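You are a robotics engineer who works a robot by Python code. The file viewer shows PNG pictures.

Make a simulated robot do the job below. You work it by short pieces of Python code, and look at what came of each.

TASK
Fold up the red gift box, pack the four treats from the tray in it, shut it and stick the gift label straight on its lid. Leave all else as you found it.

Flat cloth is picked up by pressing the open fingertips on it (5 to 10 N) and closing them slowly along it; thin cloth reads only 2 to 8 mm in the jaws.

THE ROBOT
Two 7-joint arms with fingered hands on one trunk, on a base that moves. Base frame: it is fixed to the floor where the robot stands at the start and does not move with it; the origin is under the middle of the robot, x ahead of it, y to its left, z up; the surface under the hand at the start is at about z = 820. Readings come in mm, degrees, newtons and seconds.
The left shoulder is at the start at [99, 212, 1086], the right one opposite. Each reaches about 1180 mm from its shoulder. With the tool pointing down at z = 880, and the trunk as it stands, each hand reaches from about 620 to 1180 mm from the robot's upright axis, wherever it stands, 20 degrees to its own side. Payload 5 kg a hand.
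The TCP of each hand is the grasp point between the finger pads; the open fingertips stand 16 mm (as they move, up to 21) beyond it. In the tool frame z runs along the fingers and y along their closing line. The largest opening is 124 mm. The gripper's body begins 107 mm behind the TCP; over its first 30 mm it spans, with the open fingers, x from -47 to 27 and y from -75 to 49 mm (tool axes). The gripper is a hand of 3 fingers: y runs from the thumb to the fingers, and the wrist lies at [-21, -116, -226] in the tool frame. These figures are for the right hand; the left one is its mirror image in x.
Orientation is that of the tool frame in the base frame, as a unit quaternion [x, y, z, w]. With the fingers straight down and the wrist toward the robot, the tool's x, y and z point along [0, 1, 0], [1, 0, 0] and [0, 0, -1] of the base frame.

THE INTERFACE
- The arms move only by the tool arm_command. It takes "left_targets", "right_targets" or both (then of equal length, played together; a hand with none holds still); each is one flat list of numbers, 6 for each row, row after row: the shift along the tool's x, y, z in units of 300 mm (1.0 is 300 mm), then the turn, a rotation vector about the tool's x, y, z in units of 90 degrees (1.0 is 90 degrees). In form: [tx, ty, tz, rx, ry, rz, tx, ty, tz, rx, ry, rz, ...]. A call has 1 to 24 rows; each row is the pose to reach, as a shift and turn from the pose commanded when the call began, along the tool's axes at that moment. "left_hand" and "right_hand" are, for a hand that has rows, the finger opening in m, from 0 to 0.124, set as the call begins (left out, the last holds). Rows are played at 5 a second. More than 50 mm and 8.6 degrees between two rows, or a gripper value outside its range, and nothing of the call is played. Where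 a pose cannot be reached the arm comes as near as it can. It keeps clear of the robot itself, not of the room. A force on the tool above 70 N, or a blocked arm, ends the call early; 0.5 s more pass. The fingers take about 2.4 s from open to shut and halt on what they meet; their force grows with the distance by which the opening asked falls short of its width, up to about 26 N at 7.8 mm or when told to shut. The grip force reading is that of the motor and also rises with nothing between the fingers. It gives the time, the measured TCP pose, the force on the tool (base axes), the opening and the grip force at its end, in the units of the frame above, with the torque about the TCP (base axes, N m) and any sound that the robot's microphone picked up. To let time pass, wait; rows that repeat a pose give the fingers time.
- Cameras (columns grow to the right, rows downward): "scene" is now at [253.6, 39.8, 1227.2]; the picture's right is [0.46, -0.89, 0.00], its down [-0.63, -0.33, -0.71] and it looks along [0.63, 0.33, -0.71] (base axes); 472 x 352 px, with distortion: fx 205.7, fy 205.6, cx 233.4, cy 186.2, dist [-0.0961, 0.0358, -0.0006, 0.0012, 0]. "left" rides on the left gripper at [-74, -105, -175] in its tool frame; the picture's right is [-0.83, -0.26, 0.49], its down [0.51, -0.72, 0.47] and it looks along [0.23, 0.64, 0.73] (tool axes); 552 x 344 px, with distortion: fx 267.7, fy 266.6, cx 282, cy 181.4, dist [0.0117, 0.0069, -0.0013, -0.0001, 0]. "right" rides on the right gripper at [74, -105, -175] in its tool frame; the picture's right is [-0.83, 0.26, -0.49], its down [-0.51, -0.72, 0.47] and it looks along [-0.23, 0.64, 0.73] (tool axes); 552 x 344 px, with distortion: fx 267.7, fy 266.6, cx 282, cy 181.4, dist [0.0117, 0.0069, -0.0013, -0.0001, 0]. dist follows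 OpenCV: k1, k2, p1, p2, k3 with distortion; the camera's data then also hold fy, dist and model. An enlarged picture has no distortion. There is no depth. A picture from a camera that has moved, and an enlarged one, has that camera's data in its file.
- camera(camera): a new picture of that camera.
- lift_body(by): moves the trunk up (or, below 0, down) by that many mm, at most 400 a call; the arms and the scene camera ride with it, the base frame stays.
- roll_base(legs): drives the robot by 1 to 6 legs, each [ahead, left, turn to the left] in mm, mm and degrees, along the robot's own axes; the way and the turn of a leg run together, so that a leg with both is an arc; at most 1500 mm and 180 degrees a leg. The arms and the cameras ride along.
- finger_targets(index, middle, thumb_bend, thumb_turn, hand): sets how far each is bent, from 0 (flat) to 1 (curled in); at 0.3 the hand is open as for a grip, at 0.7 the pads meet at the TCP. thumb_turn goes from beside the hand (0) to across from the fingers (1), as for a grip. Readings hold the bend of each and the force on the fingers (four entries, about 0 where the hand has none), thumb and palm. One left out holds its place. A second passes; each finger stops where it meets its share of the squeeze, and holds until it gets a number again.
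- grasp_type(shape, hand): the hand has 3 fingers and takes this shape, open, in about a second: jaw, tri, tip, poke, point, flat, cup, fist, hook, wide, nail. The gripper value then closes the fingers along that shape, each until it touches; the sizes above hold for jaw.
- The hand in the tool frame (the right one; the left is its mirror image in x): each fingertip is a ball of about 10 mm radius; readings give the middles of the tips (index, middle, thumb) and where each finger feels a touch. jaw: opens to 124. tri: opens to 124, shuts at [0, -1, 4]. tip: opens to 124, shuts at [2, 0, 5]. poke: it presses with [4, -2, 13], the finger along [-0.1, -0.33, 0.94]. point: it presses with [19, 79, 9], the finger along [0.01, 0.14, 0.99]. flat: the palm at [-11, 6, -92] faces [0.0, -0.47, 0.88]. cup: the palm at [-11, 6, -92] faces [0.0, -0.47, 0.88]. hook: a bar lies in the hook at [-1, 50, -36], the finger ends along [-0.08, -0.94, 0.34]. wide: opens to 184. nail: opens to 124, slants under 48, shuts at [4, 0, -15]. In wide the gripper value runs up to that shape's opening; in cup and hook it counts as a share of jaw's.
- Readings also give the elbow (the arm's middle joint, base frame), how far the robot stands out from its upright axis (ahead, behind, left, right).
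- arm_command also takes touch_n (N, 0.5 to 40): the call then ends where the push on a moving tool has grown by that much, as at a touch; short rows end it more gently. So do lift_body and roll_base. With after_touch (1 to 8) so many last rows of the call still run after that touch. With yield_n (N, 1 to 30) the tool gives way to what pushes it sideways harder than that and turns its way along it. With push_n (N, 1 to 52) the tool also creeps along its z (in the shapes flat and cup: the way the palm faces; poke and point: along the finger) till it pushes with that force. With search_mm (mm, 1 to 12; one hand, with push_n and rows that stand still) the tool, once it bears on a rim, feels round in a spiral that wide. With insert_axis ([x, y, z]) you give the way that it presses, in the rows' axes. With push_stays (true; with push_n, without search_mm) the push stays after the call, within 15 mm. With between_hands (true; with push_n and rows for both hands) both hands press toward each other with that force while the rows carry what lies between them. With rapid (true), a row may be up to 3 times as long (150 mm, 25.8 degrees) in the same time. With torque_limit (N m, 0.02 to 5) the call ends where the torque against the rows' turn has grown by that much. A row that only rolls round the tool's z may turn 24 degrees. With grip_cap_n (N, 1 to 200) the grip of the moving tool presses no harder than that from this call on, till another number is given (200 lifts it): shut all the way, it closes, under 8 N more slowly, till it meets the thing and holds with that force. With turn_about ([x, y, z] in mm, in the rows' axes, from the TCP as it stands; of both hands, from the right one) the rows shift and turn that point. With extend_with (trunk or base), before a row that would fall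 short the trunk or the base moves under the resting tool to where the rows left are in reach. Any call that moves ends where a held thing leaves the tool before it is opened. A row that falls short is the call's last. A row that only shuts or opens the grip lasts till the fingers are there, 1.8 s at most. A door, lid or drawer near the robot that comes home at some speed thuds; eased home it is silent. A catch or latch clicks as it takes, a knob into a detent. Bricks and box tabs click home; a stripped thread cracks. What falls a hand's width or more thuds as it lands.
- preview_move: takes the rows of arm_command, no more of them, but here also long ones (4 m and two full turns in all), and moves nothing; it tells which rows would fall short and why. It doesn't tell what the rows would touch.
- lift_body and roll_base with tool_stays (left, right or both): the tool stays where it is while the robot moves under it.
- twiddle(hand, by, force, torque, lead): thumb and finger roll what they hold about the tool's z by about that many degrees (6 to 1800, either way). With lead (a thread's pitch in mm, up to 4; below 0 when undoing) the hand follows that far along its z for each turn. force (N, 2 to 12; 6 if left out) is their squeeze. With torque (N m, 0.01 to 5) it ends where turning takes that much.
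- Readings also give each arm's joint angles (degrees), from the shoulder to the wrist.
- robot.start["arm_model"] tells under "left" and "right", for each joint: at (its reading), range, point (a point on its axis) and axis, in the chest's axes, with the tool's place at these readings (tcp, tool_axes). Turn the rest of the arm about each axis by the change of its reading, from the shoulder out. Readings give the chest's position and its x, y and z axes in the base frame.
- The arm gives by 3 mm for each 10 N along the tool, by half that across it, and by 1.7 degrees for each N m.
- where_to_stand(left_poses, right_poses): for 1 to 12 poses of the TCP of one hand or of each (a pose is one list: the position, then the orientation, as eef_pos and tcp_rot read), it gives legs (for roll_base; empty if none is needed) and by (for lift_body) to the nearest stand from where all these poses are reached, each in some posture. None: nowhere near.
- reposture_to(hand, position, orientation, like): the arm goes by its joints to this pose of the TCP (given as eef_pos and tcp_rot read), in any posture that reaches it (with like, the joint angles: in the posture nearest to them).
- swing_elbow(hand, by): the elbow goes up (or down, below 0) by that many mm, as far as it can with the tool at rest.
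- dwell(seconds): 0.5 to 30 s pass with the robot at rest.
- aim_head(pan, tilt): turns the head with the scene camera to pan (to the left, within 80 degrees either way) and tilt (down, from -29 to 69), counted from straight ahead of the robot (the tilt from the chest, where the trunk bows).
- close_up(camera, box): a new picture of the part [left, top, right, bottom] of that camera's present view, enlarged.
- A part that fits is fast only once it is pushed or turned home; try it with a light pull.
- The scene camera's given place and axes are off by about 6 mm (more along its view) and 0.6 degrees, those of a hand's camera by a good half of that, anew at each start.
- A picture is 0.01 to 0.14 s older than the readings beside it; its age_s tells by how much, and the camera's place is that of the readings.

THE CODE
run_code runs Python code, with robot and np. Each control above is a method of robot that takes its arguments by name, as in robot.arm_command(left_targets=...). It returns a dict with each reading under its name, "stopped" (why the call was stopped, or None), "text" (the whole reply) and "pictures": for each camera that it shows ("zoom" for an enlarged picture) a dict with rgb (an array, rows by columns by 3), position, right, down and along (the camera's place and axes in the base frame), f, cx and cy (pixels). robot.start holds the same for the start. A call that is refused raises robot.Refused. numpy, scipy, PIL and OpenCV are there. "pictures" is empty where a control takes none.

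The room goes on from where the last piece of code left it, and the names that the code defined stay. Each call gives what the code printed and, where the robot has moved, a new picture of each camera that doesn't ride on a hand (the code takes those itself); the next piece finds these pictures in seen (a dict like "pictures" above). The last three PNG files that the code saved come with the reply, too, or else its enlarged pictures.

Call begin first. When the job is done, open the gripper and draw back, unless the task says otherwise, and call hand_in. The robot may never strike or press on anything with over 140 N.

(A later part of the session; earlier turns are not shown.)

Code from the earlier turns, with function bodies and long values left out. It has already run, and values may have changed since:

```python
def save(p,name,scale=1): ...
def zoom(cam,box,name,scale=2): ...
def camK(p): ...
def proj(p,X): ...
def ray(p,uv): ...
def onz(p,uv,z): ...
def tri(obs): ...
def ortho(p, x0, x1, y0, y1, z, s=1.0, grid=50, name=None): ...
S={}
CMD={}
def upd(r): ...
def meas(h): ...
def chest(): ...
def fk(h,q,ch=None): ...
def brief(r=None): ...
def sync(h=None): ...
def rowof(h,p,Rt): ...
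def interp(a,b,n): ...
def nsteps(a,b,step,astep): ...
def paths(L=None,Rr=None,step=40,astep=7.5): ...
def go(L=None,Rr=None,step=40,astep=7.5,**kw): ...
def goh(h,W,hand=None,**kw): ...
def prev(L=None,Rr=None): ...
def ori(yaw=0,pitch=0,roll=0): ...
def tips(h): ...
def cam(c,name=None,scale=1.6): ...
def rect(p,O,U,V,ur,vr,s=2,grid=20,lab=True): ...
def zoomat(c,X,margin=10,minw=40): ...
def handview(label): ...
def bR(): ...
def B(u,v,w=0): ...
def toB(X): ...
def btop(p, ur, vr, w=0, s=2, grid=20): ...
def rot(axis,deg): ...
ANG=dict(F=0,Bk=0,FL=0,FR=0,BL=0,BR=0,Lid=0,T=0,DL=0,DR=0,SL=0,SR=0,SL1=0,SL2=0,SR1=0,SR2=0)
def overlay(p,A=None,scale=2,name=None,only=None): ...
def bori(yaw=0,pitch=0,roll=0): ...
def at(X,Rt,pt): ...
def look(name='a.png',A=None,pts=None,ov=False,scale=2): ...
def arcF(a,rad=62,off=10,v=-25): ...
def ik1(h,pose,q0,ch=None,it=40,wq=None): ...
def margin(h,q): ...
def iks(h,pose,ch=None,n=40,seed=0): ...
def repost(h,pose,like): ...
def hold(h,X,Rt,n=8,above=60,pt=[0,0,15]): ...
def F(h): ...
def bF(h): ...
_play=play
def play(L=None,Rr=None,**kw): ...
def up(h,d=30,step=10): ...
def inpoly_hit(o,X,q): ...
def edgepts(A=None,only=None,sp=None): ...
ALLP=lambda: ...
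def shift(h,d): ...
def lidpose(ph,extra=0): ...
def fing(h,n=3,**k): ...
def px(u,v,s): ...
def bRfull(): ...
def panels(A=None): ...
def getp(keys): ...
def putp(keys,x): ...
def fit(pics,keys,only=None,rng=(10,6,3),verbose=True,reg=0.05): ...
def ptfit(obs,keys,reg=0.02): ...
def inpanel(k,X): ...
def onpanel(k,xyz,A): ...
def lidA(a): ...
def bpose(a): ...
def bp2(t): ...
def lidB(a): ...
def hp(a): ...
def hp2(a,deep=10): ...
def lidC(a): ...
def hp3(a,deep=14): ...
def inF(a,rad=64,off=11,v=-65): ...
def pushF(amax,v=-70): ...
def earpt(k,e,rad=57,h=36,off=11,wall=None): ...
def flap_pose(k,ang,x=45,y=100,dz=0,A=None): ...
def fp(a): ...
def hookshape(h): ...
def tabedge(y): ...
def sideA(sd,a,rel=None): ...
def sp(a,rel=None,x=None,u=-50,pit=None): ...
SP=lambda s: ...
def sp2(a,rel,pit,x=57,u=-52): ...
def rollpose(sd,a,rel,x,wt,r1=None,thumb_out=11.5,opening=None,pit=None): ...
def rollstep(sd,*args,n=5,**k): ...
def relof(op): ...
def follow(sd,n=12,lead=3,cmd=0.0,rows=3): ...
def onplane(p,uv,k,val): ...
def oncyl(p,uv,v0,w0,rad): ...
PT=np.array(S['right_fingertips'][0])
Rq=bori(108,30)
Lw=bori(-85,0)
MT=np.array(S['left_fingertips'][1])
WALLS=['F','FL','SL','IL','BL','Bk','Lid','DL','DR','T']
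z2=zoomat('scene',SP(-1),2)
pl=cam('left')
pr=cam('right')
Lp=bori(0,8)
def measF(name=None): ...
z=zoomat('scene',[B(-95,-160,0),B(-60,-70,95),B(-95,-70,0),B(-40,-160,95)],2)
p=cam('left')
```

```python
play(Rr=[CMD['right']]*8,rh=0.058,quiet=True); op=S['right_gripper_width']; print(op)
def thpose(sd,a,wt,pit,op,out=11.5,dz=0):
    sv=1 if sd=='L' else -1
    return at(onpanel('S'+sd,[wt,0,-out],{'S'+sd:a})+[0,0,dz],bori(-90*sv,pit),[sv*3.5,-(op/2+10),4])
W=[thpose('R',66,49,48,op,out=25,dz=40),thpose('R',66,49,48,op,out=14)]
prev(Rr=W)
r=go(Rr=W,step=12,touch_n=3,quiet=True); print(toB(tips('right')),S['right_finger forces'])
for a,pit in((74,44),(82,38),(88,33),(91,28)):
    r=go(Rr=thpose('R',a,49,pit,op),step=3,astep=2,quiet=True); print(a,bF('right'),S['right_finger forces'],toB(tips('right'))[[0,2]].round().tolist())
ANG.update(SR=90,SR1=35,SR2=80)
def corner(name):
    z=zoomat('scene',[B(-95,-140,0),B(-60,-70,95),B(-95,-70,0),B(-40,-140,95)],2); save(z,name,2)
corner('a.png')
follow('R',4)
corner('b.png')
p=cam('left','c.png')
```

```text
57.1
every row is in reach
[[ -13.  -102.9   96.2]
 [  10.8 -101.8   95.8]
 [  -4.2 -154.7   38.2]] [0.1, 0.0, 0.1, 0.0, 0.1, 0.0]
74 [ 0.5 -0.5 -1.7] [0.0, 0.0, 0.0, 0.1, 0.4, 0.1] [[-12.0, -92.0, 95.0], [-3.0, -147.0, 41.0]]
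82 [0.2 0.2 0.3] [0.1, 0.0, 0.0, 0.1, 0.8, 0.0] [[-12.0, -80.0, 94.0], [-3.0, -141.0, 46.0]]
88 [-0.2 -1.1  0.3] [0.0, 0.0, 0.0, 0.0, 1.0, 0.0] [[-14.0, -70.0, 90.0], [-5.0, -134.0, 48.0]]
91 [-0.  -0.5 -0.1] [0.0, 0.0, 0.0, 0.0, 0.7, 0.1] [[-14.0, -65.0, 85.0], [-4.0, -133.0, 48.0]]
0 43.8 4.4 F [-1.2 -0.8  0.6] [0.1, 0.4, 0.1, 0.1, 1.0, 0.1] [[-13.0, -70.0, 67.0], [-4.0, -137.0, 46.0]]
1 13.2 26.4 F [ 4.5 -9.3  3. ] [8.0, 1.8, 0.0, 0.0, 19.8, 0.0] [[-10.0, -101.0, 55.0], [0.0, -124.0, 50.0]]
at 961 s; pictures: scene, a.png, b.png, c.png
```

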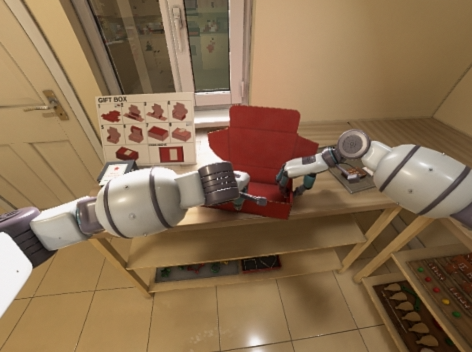

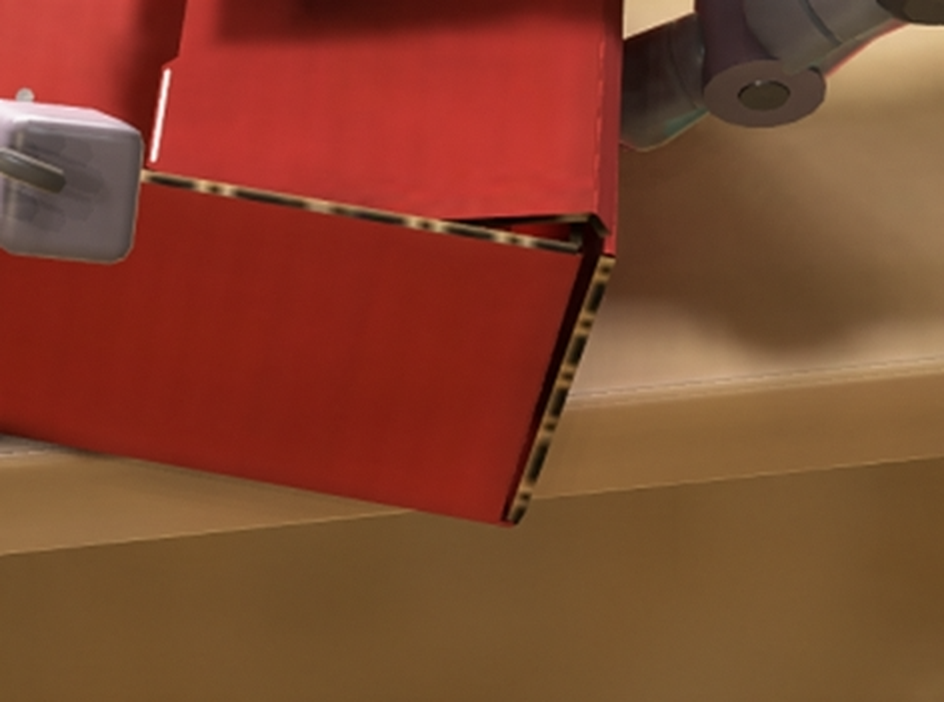

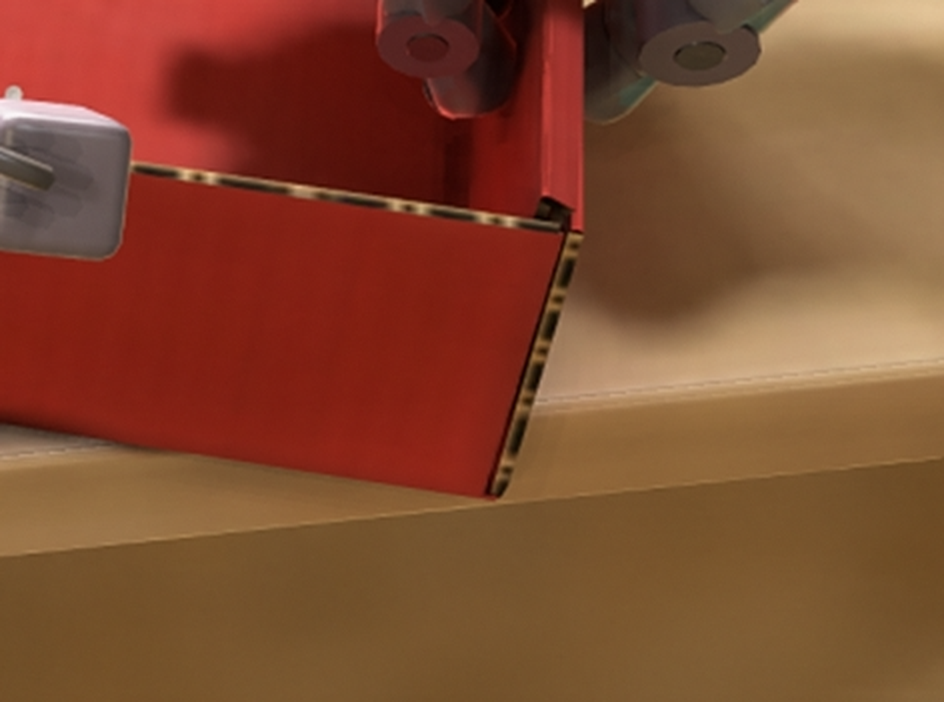

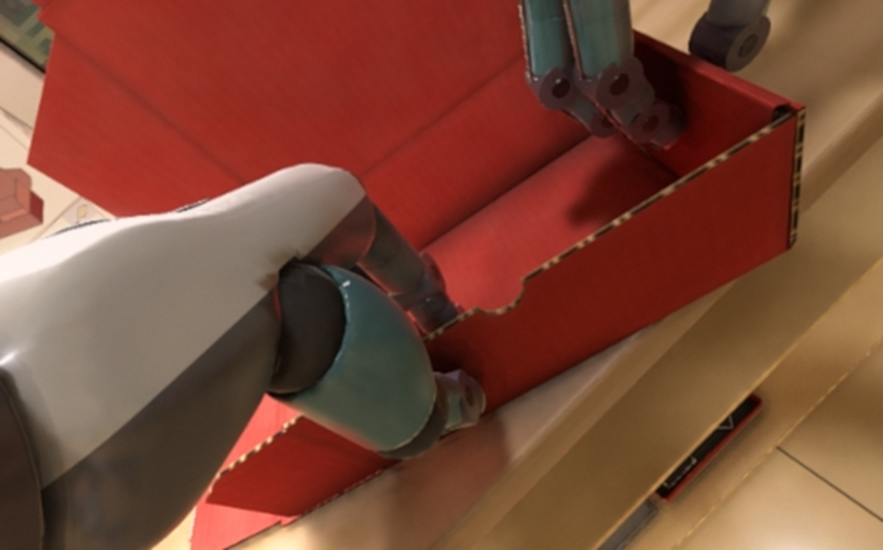

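```python
LOG=[]
_upd=upd
def upd(r):
    known=('time','left_','right_','trunk travel','robot x','stands out','chest','head pan','left joints allow','right joints allow')
    ex=[l for l in r['text'].split('\n') if l and not l.startswith(known) and not l.startswith('stopped in row')]
    if ex: print('   #',r.get('time'),ex)
    return _upd(r)
print({k:v for k,v in S.items() if not k.startswith(('left_','right_','text'))})
r=_play(None,interp(CMD['right'],shift('right',[-1.5,-5,0]),4)); upd(robot.dwell(seconds=0.5)); print(bF('right'),bF('left'),toB(tips('right')))
z=zoomat('scene',[B(-90,-130,0),B(90,-80,95),B(-90,-80,0),B(90,-130,95)],2); save(z,'a.png',2)
pl=zoomat('left',[B(-80,-122,0),B(80,-122,0),B(-80,-100,90),B(80,-100,90)],4); save(pl,'b.png',1.7)
corner('c.png')
```

```text
{'stopped': None, 'time': 961.2, 'trunk travel left (down, up)': [-432.0, 131.0], 'robot x, y, heading': [-140.0, 33.4, 5.5], 'stands out': [752.0, 260.0, 542.0, 679.0], 'chest position': [-86.9, 36.3, 1247.9], 'chest axes': [[0.8857, 0.0802, -0.4573], [-0.0902, 0.9959, 0.0], [0.4554, 0.0412, 0.8893]], 'head pan, tilt': [0.0, 45.0], "right joints allow a turn about the tool's z of": [190.0, -150.0], "left joints allow a turn about the tool's z of": [230.0, -100.0], 'stopped in row 9 (left hand)': "the force on the tool changed by as much as was asked; the commanded pose now lies on the row's line, as far along as the tool got", 'left hand out of reach, approached as far as the arm can': 'row 1', 'stopped in row 11 (right hand)': "the force on the tool changed by as much as was asked; the commanded pose now lies on the row's line, as far along as the tool got", 'stopped in row 9 (right hand)': "the force on the tool changed by as much as was asked; the commanded pose now lies on the row's line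, as far along as the tool got", 'stopped in row 2 (right hand)': "the force on the tool changed by as much as was asked; the commanded pose now lies on the row's line, as far along as the tool got", 'stopped in row 13 (right hand)': "the force on the tool changed by as much as was asked; the commanded pose now lies on the row's line, as far along as the tool got", 'stopped in row 11 (left hand)': "the force on the tool changed by as much as was asked; the commanded pose now lies on the row's line, as far along as the tool got", 'stopped in row 8 (left hand)': "the force on the tool changed by as much as was asked; the commanded pose now lies on the row's line, as far along as the tool got", 'stopped in row 12 (right hand)': "the force on the tool changed by as much as was asked; the commanded pose now lies on the row's line, as far along as the tool got", 'stopped in row 5 (right hand)': 'the held thing left the tool; the commanded pose is now the measured one'}
l p=[522.7  72.9 867.7] F=[-1.9  7.5  6.8] w=4.0 ff=[13.1, 3.9, 0.0, 0.0, 19.5, 0.1] q=[86, 35, -75, 120, 28, -82, 66]
r p=[572.8 -93.7 876.5] F=[ 3.5 -3.9  2.6] w=10.7 ff=[11.0, 3.8, 0.1, 0.0, 18.7, 0.1] q=[80, 55, -58, 100, 101, -58, -46]
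  > right joints allow a turn about the tool's z of: [190.0, -150.0]
[ 3.7 -3.7  3.2] [-1.9  6.8  7.1] [[ -11.  -103.5   51.7]
 [  12.5 -101.9   54.1]
 [  -2.3 -126.8   49.8]]
at 963 s; pictures: scene, a.png, b.png, c.png
```

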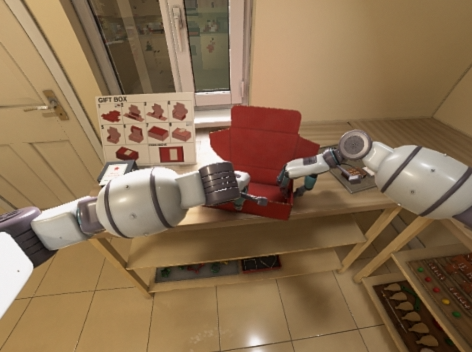

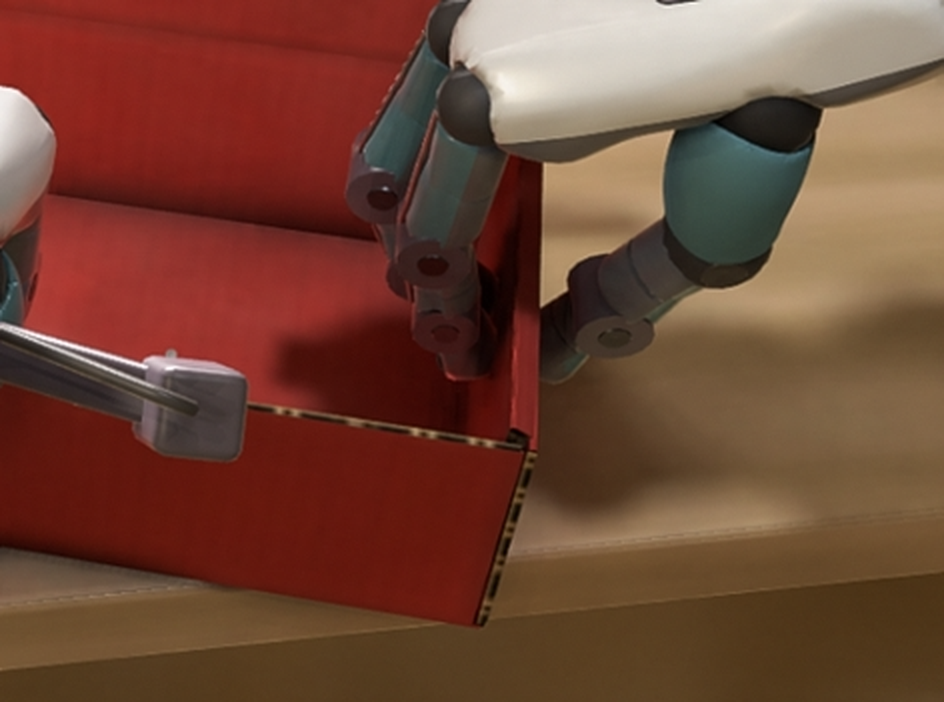

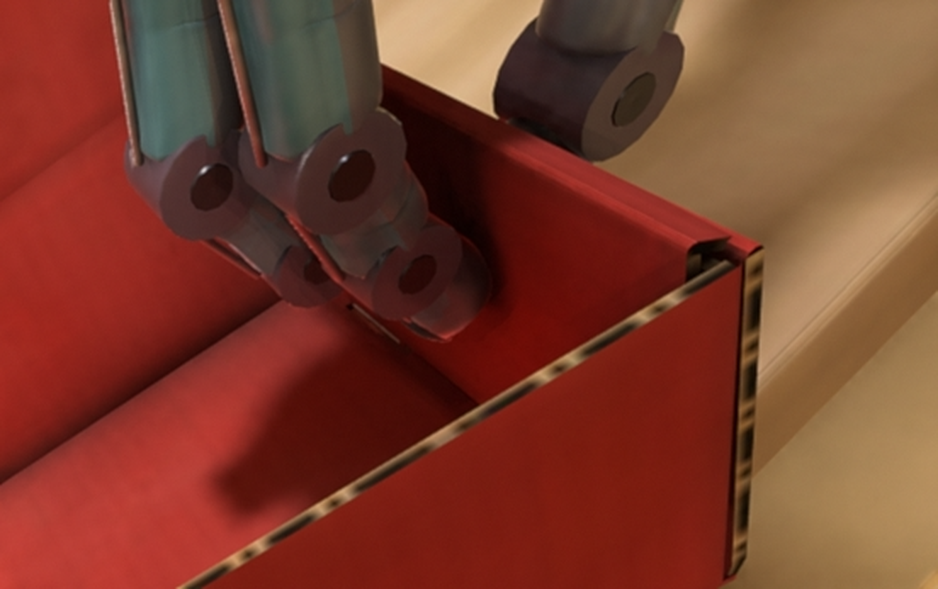

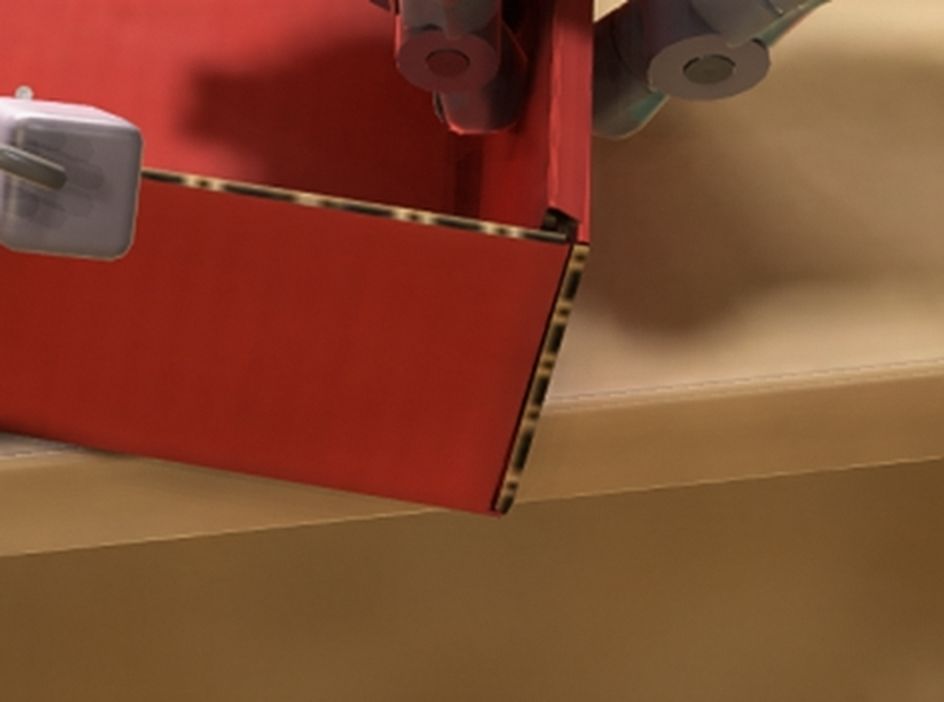

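```python
r=_play(None,interp(CMD['right'],shift('right',[-1,-4,0]),4),quiet=True); upd(robot.dwell(seconds=0.5)); print(bF('right'),bF('left'),toB(tips('right')),S['right_gripper_width'])
pl=zoomat('left',[B(10,-122,0),B(80,-122,0),B(10,-95,0),B(80,-95,20)],2); save(pl,'a.png',1.7)
z=zoomat('scene',[B(0,-130,0),B(80,-90,20),B(0,-90,0),B(80,-130,20)],2); save(z,'b.png',2)
pr=zoomat('right',[B(-95,-135,20),B(-50,-90,95),B(-95,-90,60),B(-40,-135,95)],4); save(pr,'c.png',1.7)
```

```text
[ 2.1 -0.2  2.6] [-1.   3.6  6.7] [[ -16.5 -105.3   53. ]
 [   9.2 -104.6   54.1]
 [  -7.1 -128.    50.2]] 5.5
at 965 s; pictures: scene, a.png, b.png, c.png
```

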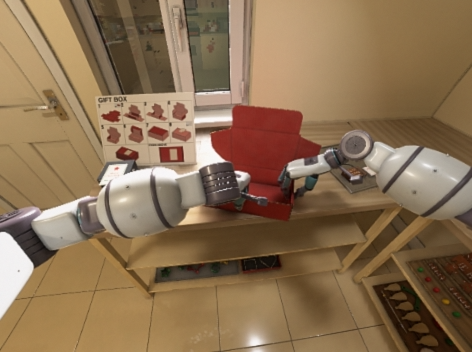

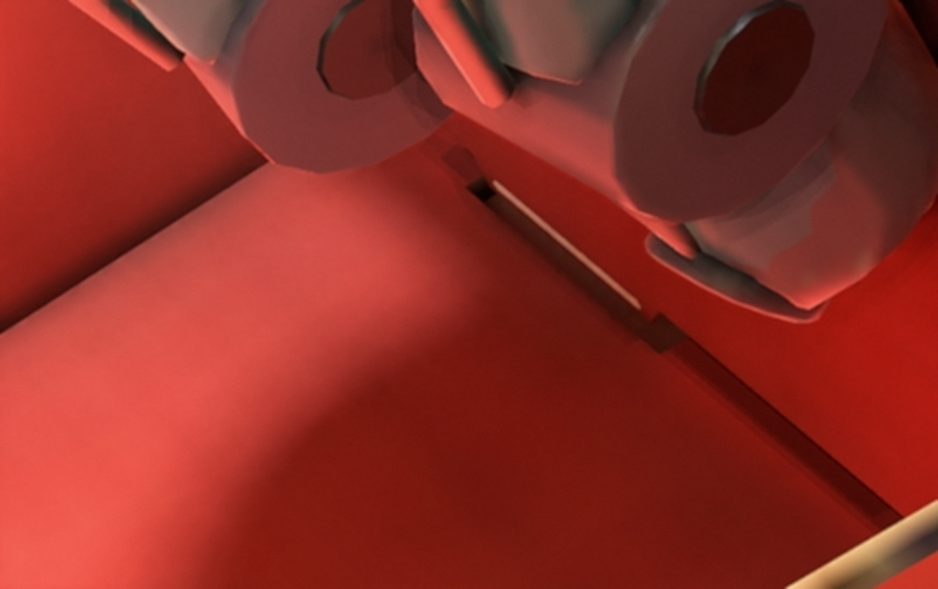

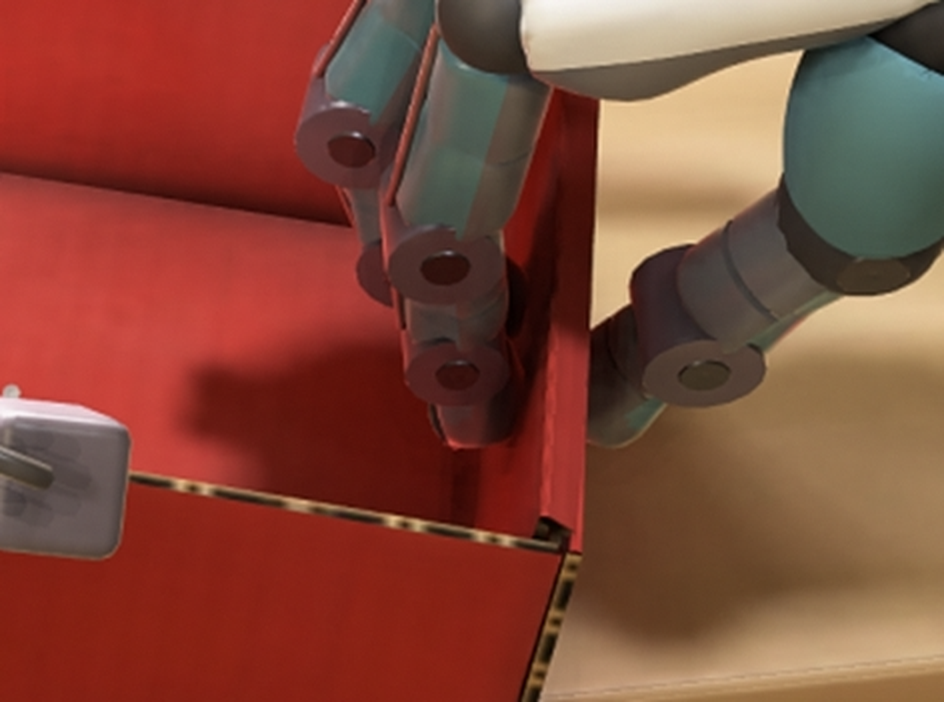

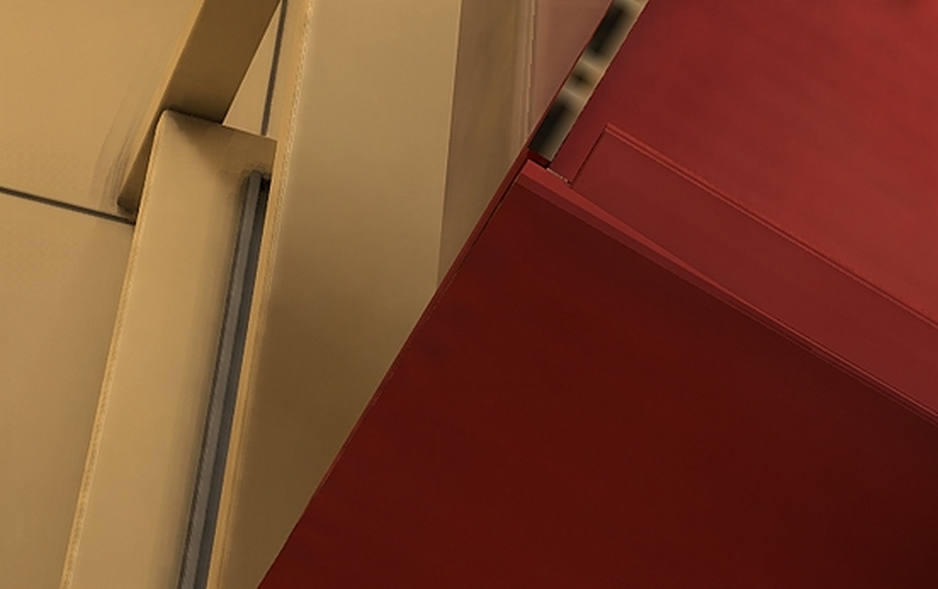

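```python
for i in range(8):
    r=_play(None,interp(CMD['right'],shift('right',[0,0,-2.0]),2),quiet=True); upd(robot.dwell(seconds=0.5))
    print(i,bF('right'),S['right_gripper_width'],S['right_finger forces'],toB(tips('right'))[[0,2]].round(1).tolist())
    if F('right')[2]>28 or r['stopped']: break
pl=zoomat('left',[B(10,-122,0),B(80,-122,0),B(10,-95,0),B(80,-95,20)],2); save(pl,'a.png',1.7)
corner('b.png')
```

```text
0 [ 2.8 -1.3  7.5] 5.7 [12.7, 11.4, 0.0, 0.0, 25.5, 0.0] [[-14.0, -105.0, 52.5], [-6.1, -128.5, 49.6]]
1 [ 2.4 -1.5 10. ] 6.8 [12.4, 12.4, 0.0, 0.0, 26.1, 0.0] [[-13.0, -104.8, 51.6], [-5.9, -128.4, 49.3]]
2 [ 5.2 -0.9 13.2] 8.4 [10.6, 15.6, 0.0, 0.0, 27.5, 0.0] [[-10.9, -105.7, 51.0], [-4.7, -128.8, 49.3]]
3 [ 4.3 -1.4 17.6] 7.9 [10.6, 15.3, 0.1, 0.0, 26.9, 0.1] [[-10.9, -105.8, 51.0], [-4.9, -129.3, 48.4]]
4 [ 4.9 -3.8 19.5] 7.5 [19.0, 7.6, 0.1, 0.0, 30.5, 0.0] [[-16.6, -107.2, 51.0], [-5.0, -131.3, 49.8]]
!! off target right 12.054763750066524 0.7382463861703659
5 [ 5.9 -4.8 22.6] 7.6 [19.4, 7.9, 0.1, 0.1, 30.9, 0.0] [[-16.8, -107.2, 50.9], [-5.2, -131.4, 49.7]]
6 [ 6.8 -2.9 25.5] 7.9 [19.8, 8.3, 0.0, 0.0, 31.4, 0.0] [[-16.8, -107.3, 50.6], [-5.2, -131.5, 49.4]]
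7 [ 1.9 -5.4 26.8] 7.9 [15.1, 9.2, 0.0, 0.0, 30.0, 0.1] [[-15.7, -105.5, 49.2], [-6.1, -128.3, 48.5]]
at 974 s; pictures: scene, a.png, b.png
```

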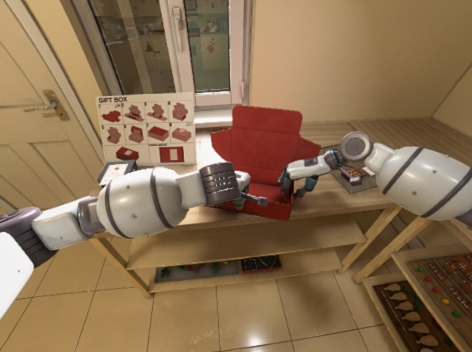

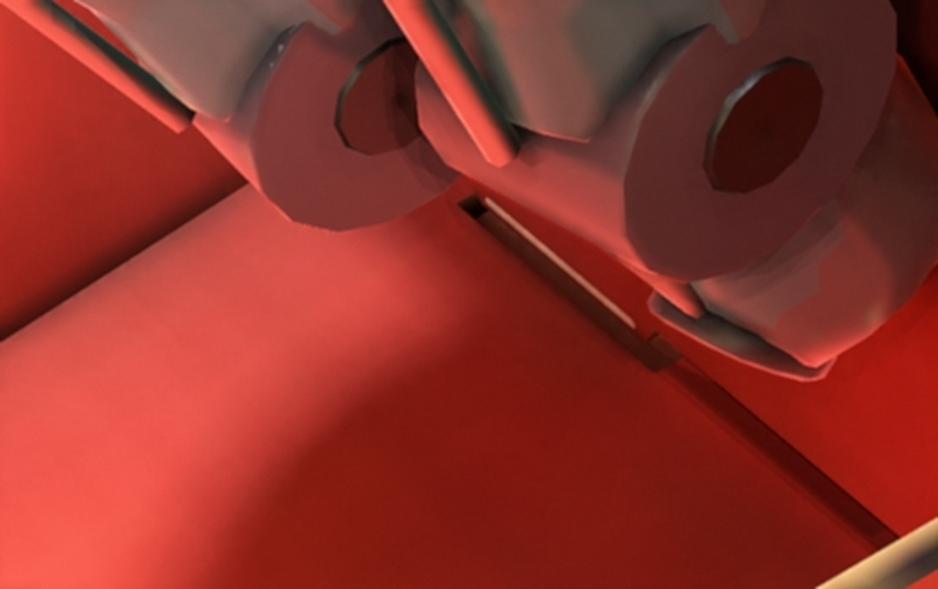

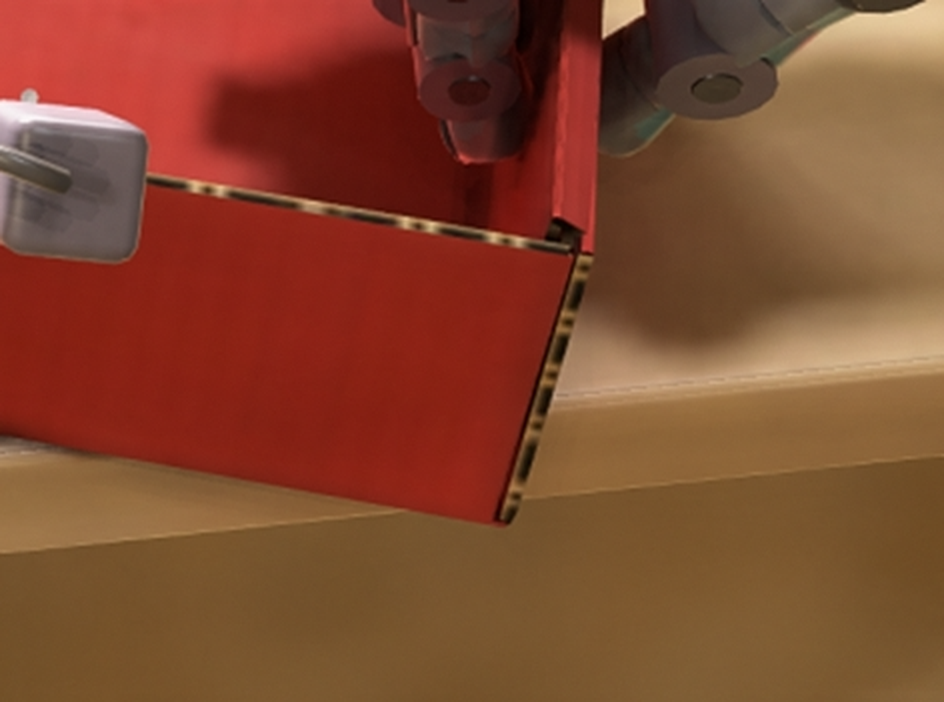

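```python
for i in range(10):
    _play(None,interp(CMD['right'],shift('right',[0,0,2.0]),1),quiet=True); upd(robot.dwell(seconds=0.5))
    if F('right')[2]<7: break
print(bF('right'),toB(tips('right')))
sync('right')
play(L=[CMD['left']]*2,quiet=True); _play(interp(CMD['left'],shift('left',[0,0,3]),2),None,quiet=True)
play(L=[CMD['left']]*6,lh=0.04,grip_cap_n=200,quiet=True)
up('left',100,15)
go(L=(B(-150,0,170),bori(-30,5)),quiet=True)
upd(robot.grasp_type(shape='point',hand='left')); upd(robot.dwell(seconds=1.5)); PL=np.array(S['left_fingertips'][0]); print(S['left_fingertips'],S['right_gripper_force'])
z=zoomat('scene',ALLP()+[B(80,0,330)],2); ANG.update(SR=90,SR1=68,SR2=112); fit([z],['x','y','yaw','F','Bk','Lid'],only=WALLS,rng=(8,4,3)); overlay(z,None,2,'a.png')
Lq=bori(-30,2)
prev(L=[at(B(-70,-112,130),Lq,PL),at(B(-55,-116,95),Lq,PL)])
print(toB(tips('right')))
```

```text
[ 3.1 -3.3  4.4] [[ -15.  -105.6   49.8]
 [   9.6 -105.4   49.9]
 [  -5.3 -128.4   49.1]]
[[-19.7, 76.7, 0.1], [13.5, -9.1, -69.6], [-22.8, 37.1, -31.9]] 25.9
{'x': 590.2, 'y': 15.2, 'yaw': -7.7, 'F': 90.0, 'Bk': 92.0, 'Lid': -3.3} n 381 med 0.43
every row is in reach
[[ -15.  -106.9   49.8]
 [   9.6 -107.4   50.4]
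 [  -5.5 -129.7   49. ]]
at 989 s; pictures: scene, a.png
```

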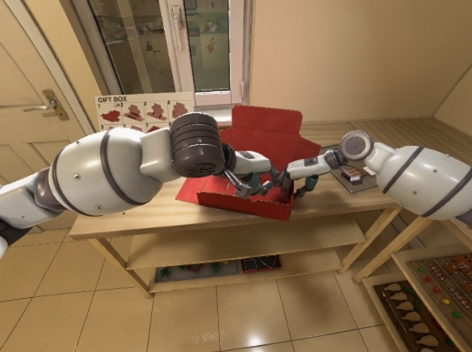

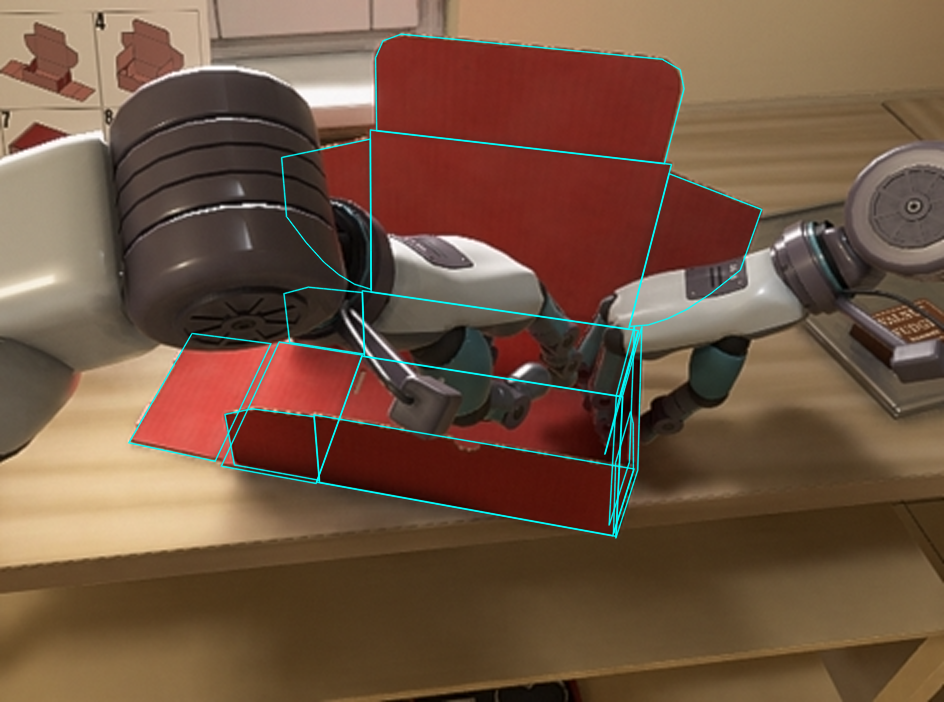

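```python
r=go(L=[at(B(-75,-110,135),Lq,PL),at(B(-55,-117,106),Lq,PL)],step=10,touch_n=3); print(toB(tips('left')))
corner('a.png')
pr=zoomat('right',[B(-95,-135,60),B(-30,-90,125),B(-95,-90,60),B(-30,-135,125)],4); save(pr,'b.png',1.7)
pl=zoomat('left',[B(-85,-135,60),B(-20,-90,125),B(-85,-90,60),B(-20,-135,125)],4); save(pl,'c.png',1.7)
```

```text
l p=[471.4 -32.  924.3] F=[ 0.5  0.2 -0.4] w=0.0 ff=[0.1, 0.0, 0.0, 0.0, 0.0, 0.0] q=[92, 29, -75, 121, 45, -74, 44]
r p=[569.5 -97.2 874.5] F=[ 1.  -2.2  6.6] w=6.9 ff=[14.0, 7.6, 0.0, 0.0, 23.5, 0.1] q=[80, 56, -59, 101, 102, -58, -47]
  > left joints allow a turn about the tool's z of: [210.0, -120.0]
[[ -55.2 -118.6  104.6]
 [-114.4  -45.5  171.6]
 [ -91.9 -100.7  135.3]]
at 994 s; pictures: scene, a.png, b.png, c.png
```

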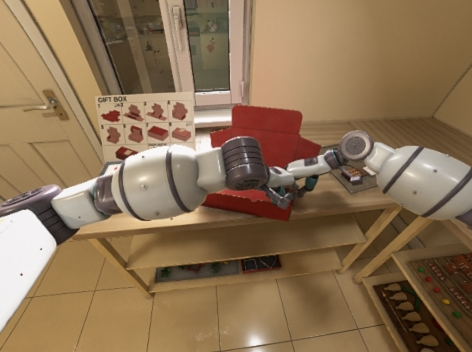

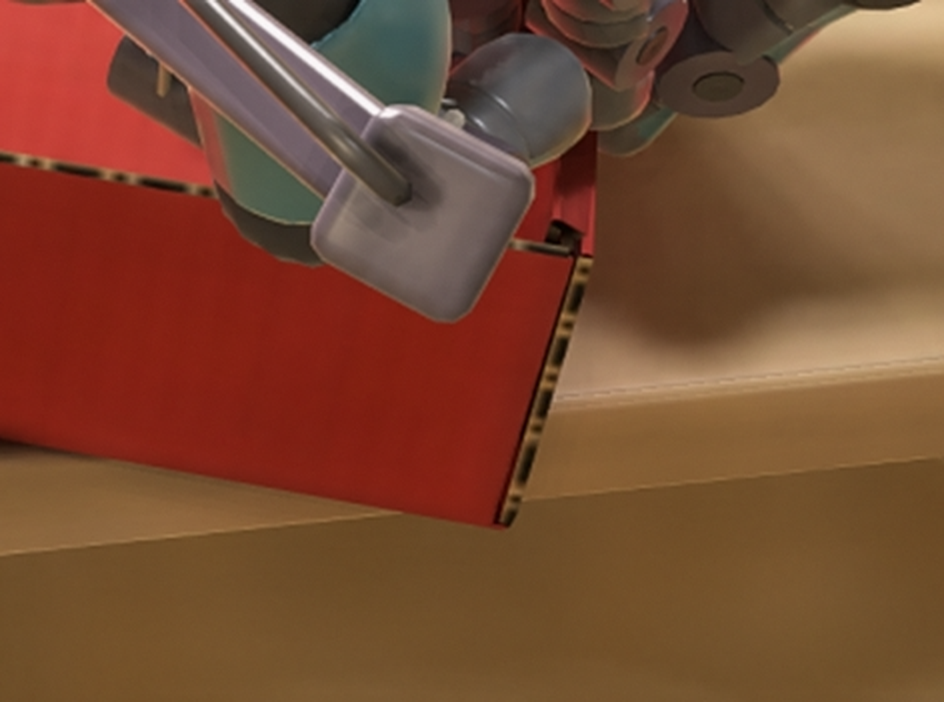

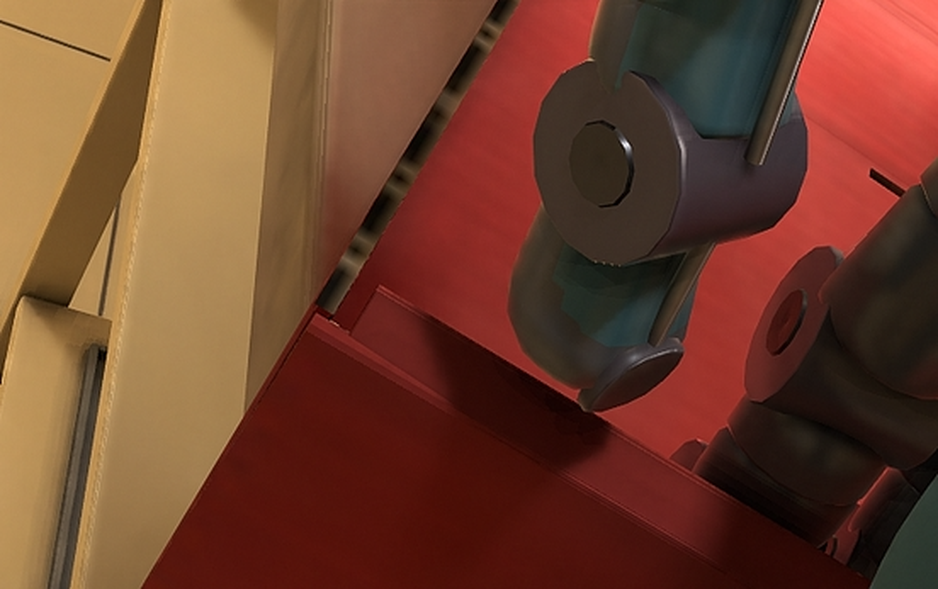

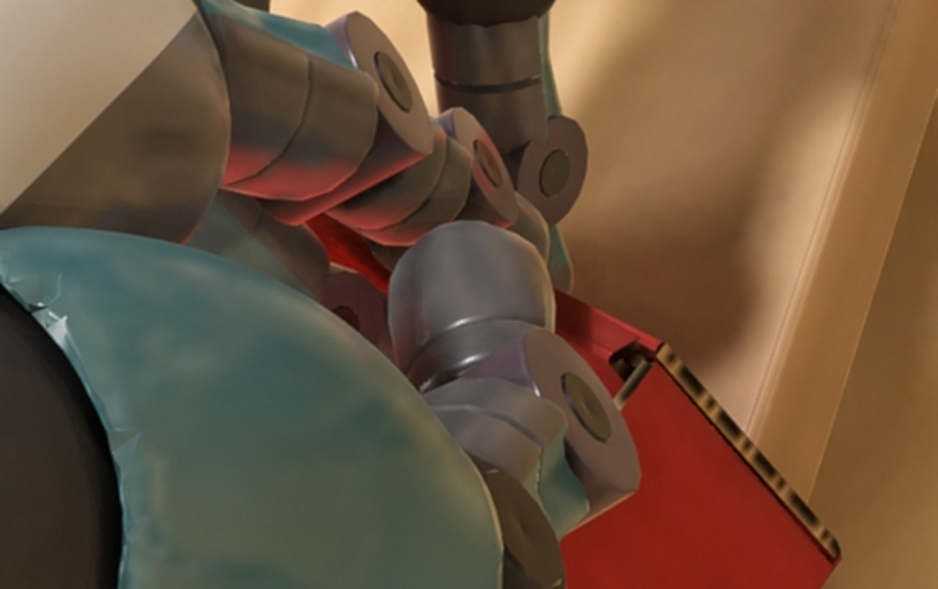

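```python
go(L=shift('left',[0,3.5,-4]),step=3,quiet=True)
r=go(L=shift('left',[0,0,-12]),step=1.5,touch_n=2,quiet=True); print(toB(tips('left')[0]))
for i in range(10):
    r=upd(robot.arm_command(left_targets=np.concatenate([np.r_[CMD['left'][1].inv().apply([0,0,-d])/300,0,0,0] for d in(1,2,2)]).tolist())); CMD['left']=(CMD['left'][0]+[0,0,-2],CMD['left'][1])
    print(i,bF('left'),S['left_finger forces'][0],toB(tips('left')[0]),'R',bF('right'),S['right_gripper_width'])
    if F('left')[2]>28 or r['stopped'] or 'click' in r['text']: break
pr=zoomat('right',[B(-95,-135,60),B(-30,-90,125),B(-95,-90,60),B(-30,-135,125)],4); save(pr,'b.png',1.7)
corner('a.png')
```

```text
STOPPED stopped in row 6 (left hand): the force on the tool changed by as much as was asked; the commanded pose now lies on the row's line, as far along as the tool got
[ -53.7 -113.9   95.5]
0 [-0.7 -0.6  1.7] 2.8 [ -54.5 -113.4   93.6] R [-1.4 -0.7  2.3] 6.7
1 [-0.3  1.7  4.7] 5.0 [ -54.5 -113.9   93.9] R [-0.3 -2.5  2. ] 6.7
2 [-1.4  0.6  8.2] 7.8 [ -53.7 -112.8   94.9] R [-1.6 -0.2  2.3] 6.2
3 [-1.4  1.4 11.5] 11.3 [ -55.2 -114.1   93.4] R [-0.4 -1.9  2. ] 6.2
4 [-1.   3.  12.7] 12.8 [ -54.1 -113.5   92.5] R [ 0.7 -0.3  0.2] 6.2
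5 [-2.8  1.5 15.1] 15.7 [ -53.7 -114.8   92.9] R [ 0.3 -1.6  0.3] 6.2
6 [-2.2  2.2 17.1] 17.3 [ -55.1 -115.1   94. ] R [ 1.1 -1.3  0.7] 6.2
7 [-3.6  3.5 19. ] 19.2 [ -54.2 -114.3   93.4] R [ 2.9 -2.   0.9] 6.2
8 [-3.3  4.  20.6] 21.0 [ -53.9 -114.4   93.7] R [ 1.8 -1.   0.6] 6.2
9 [-3.1  0.9 21.8] 22.8 [ -52.5 -115.5   91.8] R [ 2.5 -0.9 -0.5] 6.5
at 1005 s; pictures: scene, b.png, a.png
```

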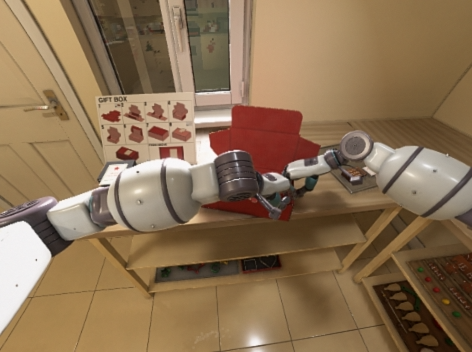

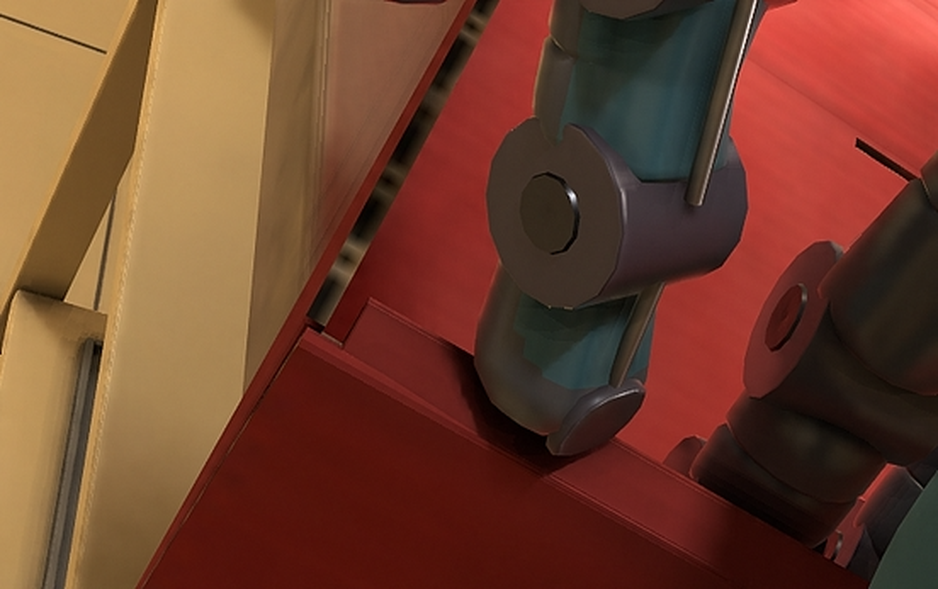

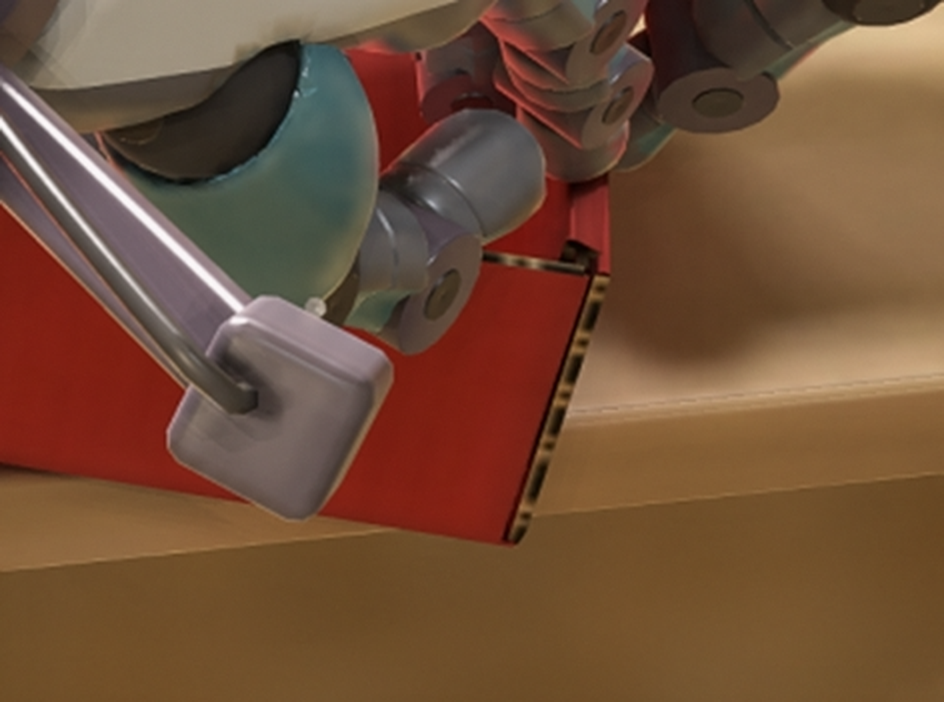

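```python
brief()
look('a.png')
z=zoomat('left',[B(-80,-125,0),B(80,-125,0),B(-80,-90,95),B(80,-90,95),B(0,-80,0)],8); save(z,'b.png',2)
cam('right','c.png')
print(toB(tips('left')),toB(tips('right')))
```

```text
l p=[472.1 -28.3 906.1] F=[-3.   1.3 21.8] w=0.0 ff=[22.8, 0.0, 0.0, 0.0, 0.0, 0.0] q=[88, 31, -74, 122, 40, -70, 44]
r p=[568.4 -97.  874.6] F=[ 2.4 -1.2 -0.5] w=6.5 ff=[13.4, 8.5, 0.1, 0.0, 22.5, 0.1] q=[80, 56, -59, 100, 102, -58, -47]
[[ -52.5 -115.5   91.8]
 [-117.5  -38.8  152.4]
 [ -93.3  -95.5  119.6]] [[ -16.4 -107.1   50.3]
 [   8.5 -107.2   50.4]
 [  -5.8 -130.    48.1]]
at 1005 s; pictures: a.png, b.png, c.png
```

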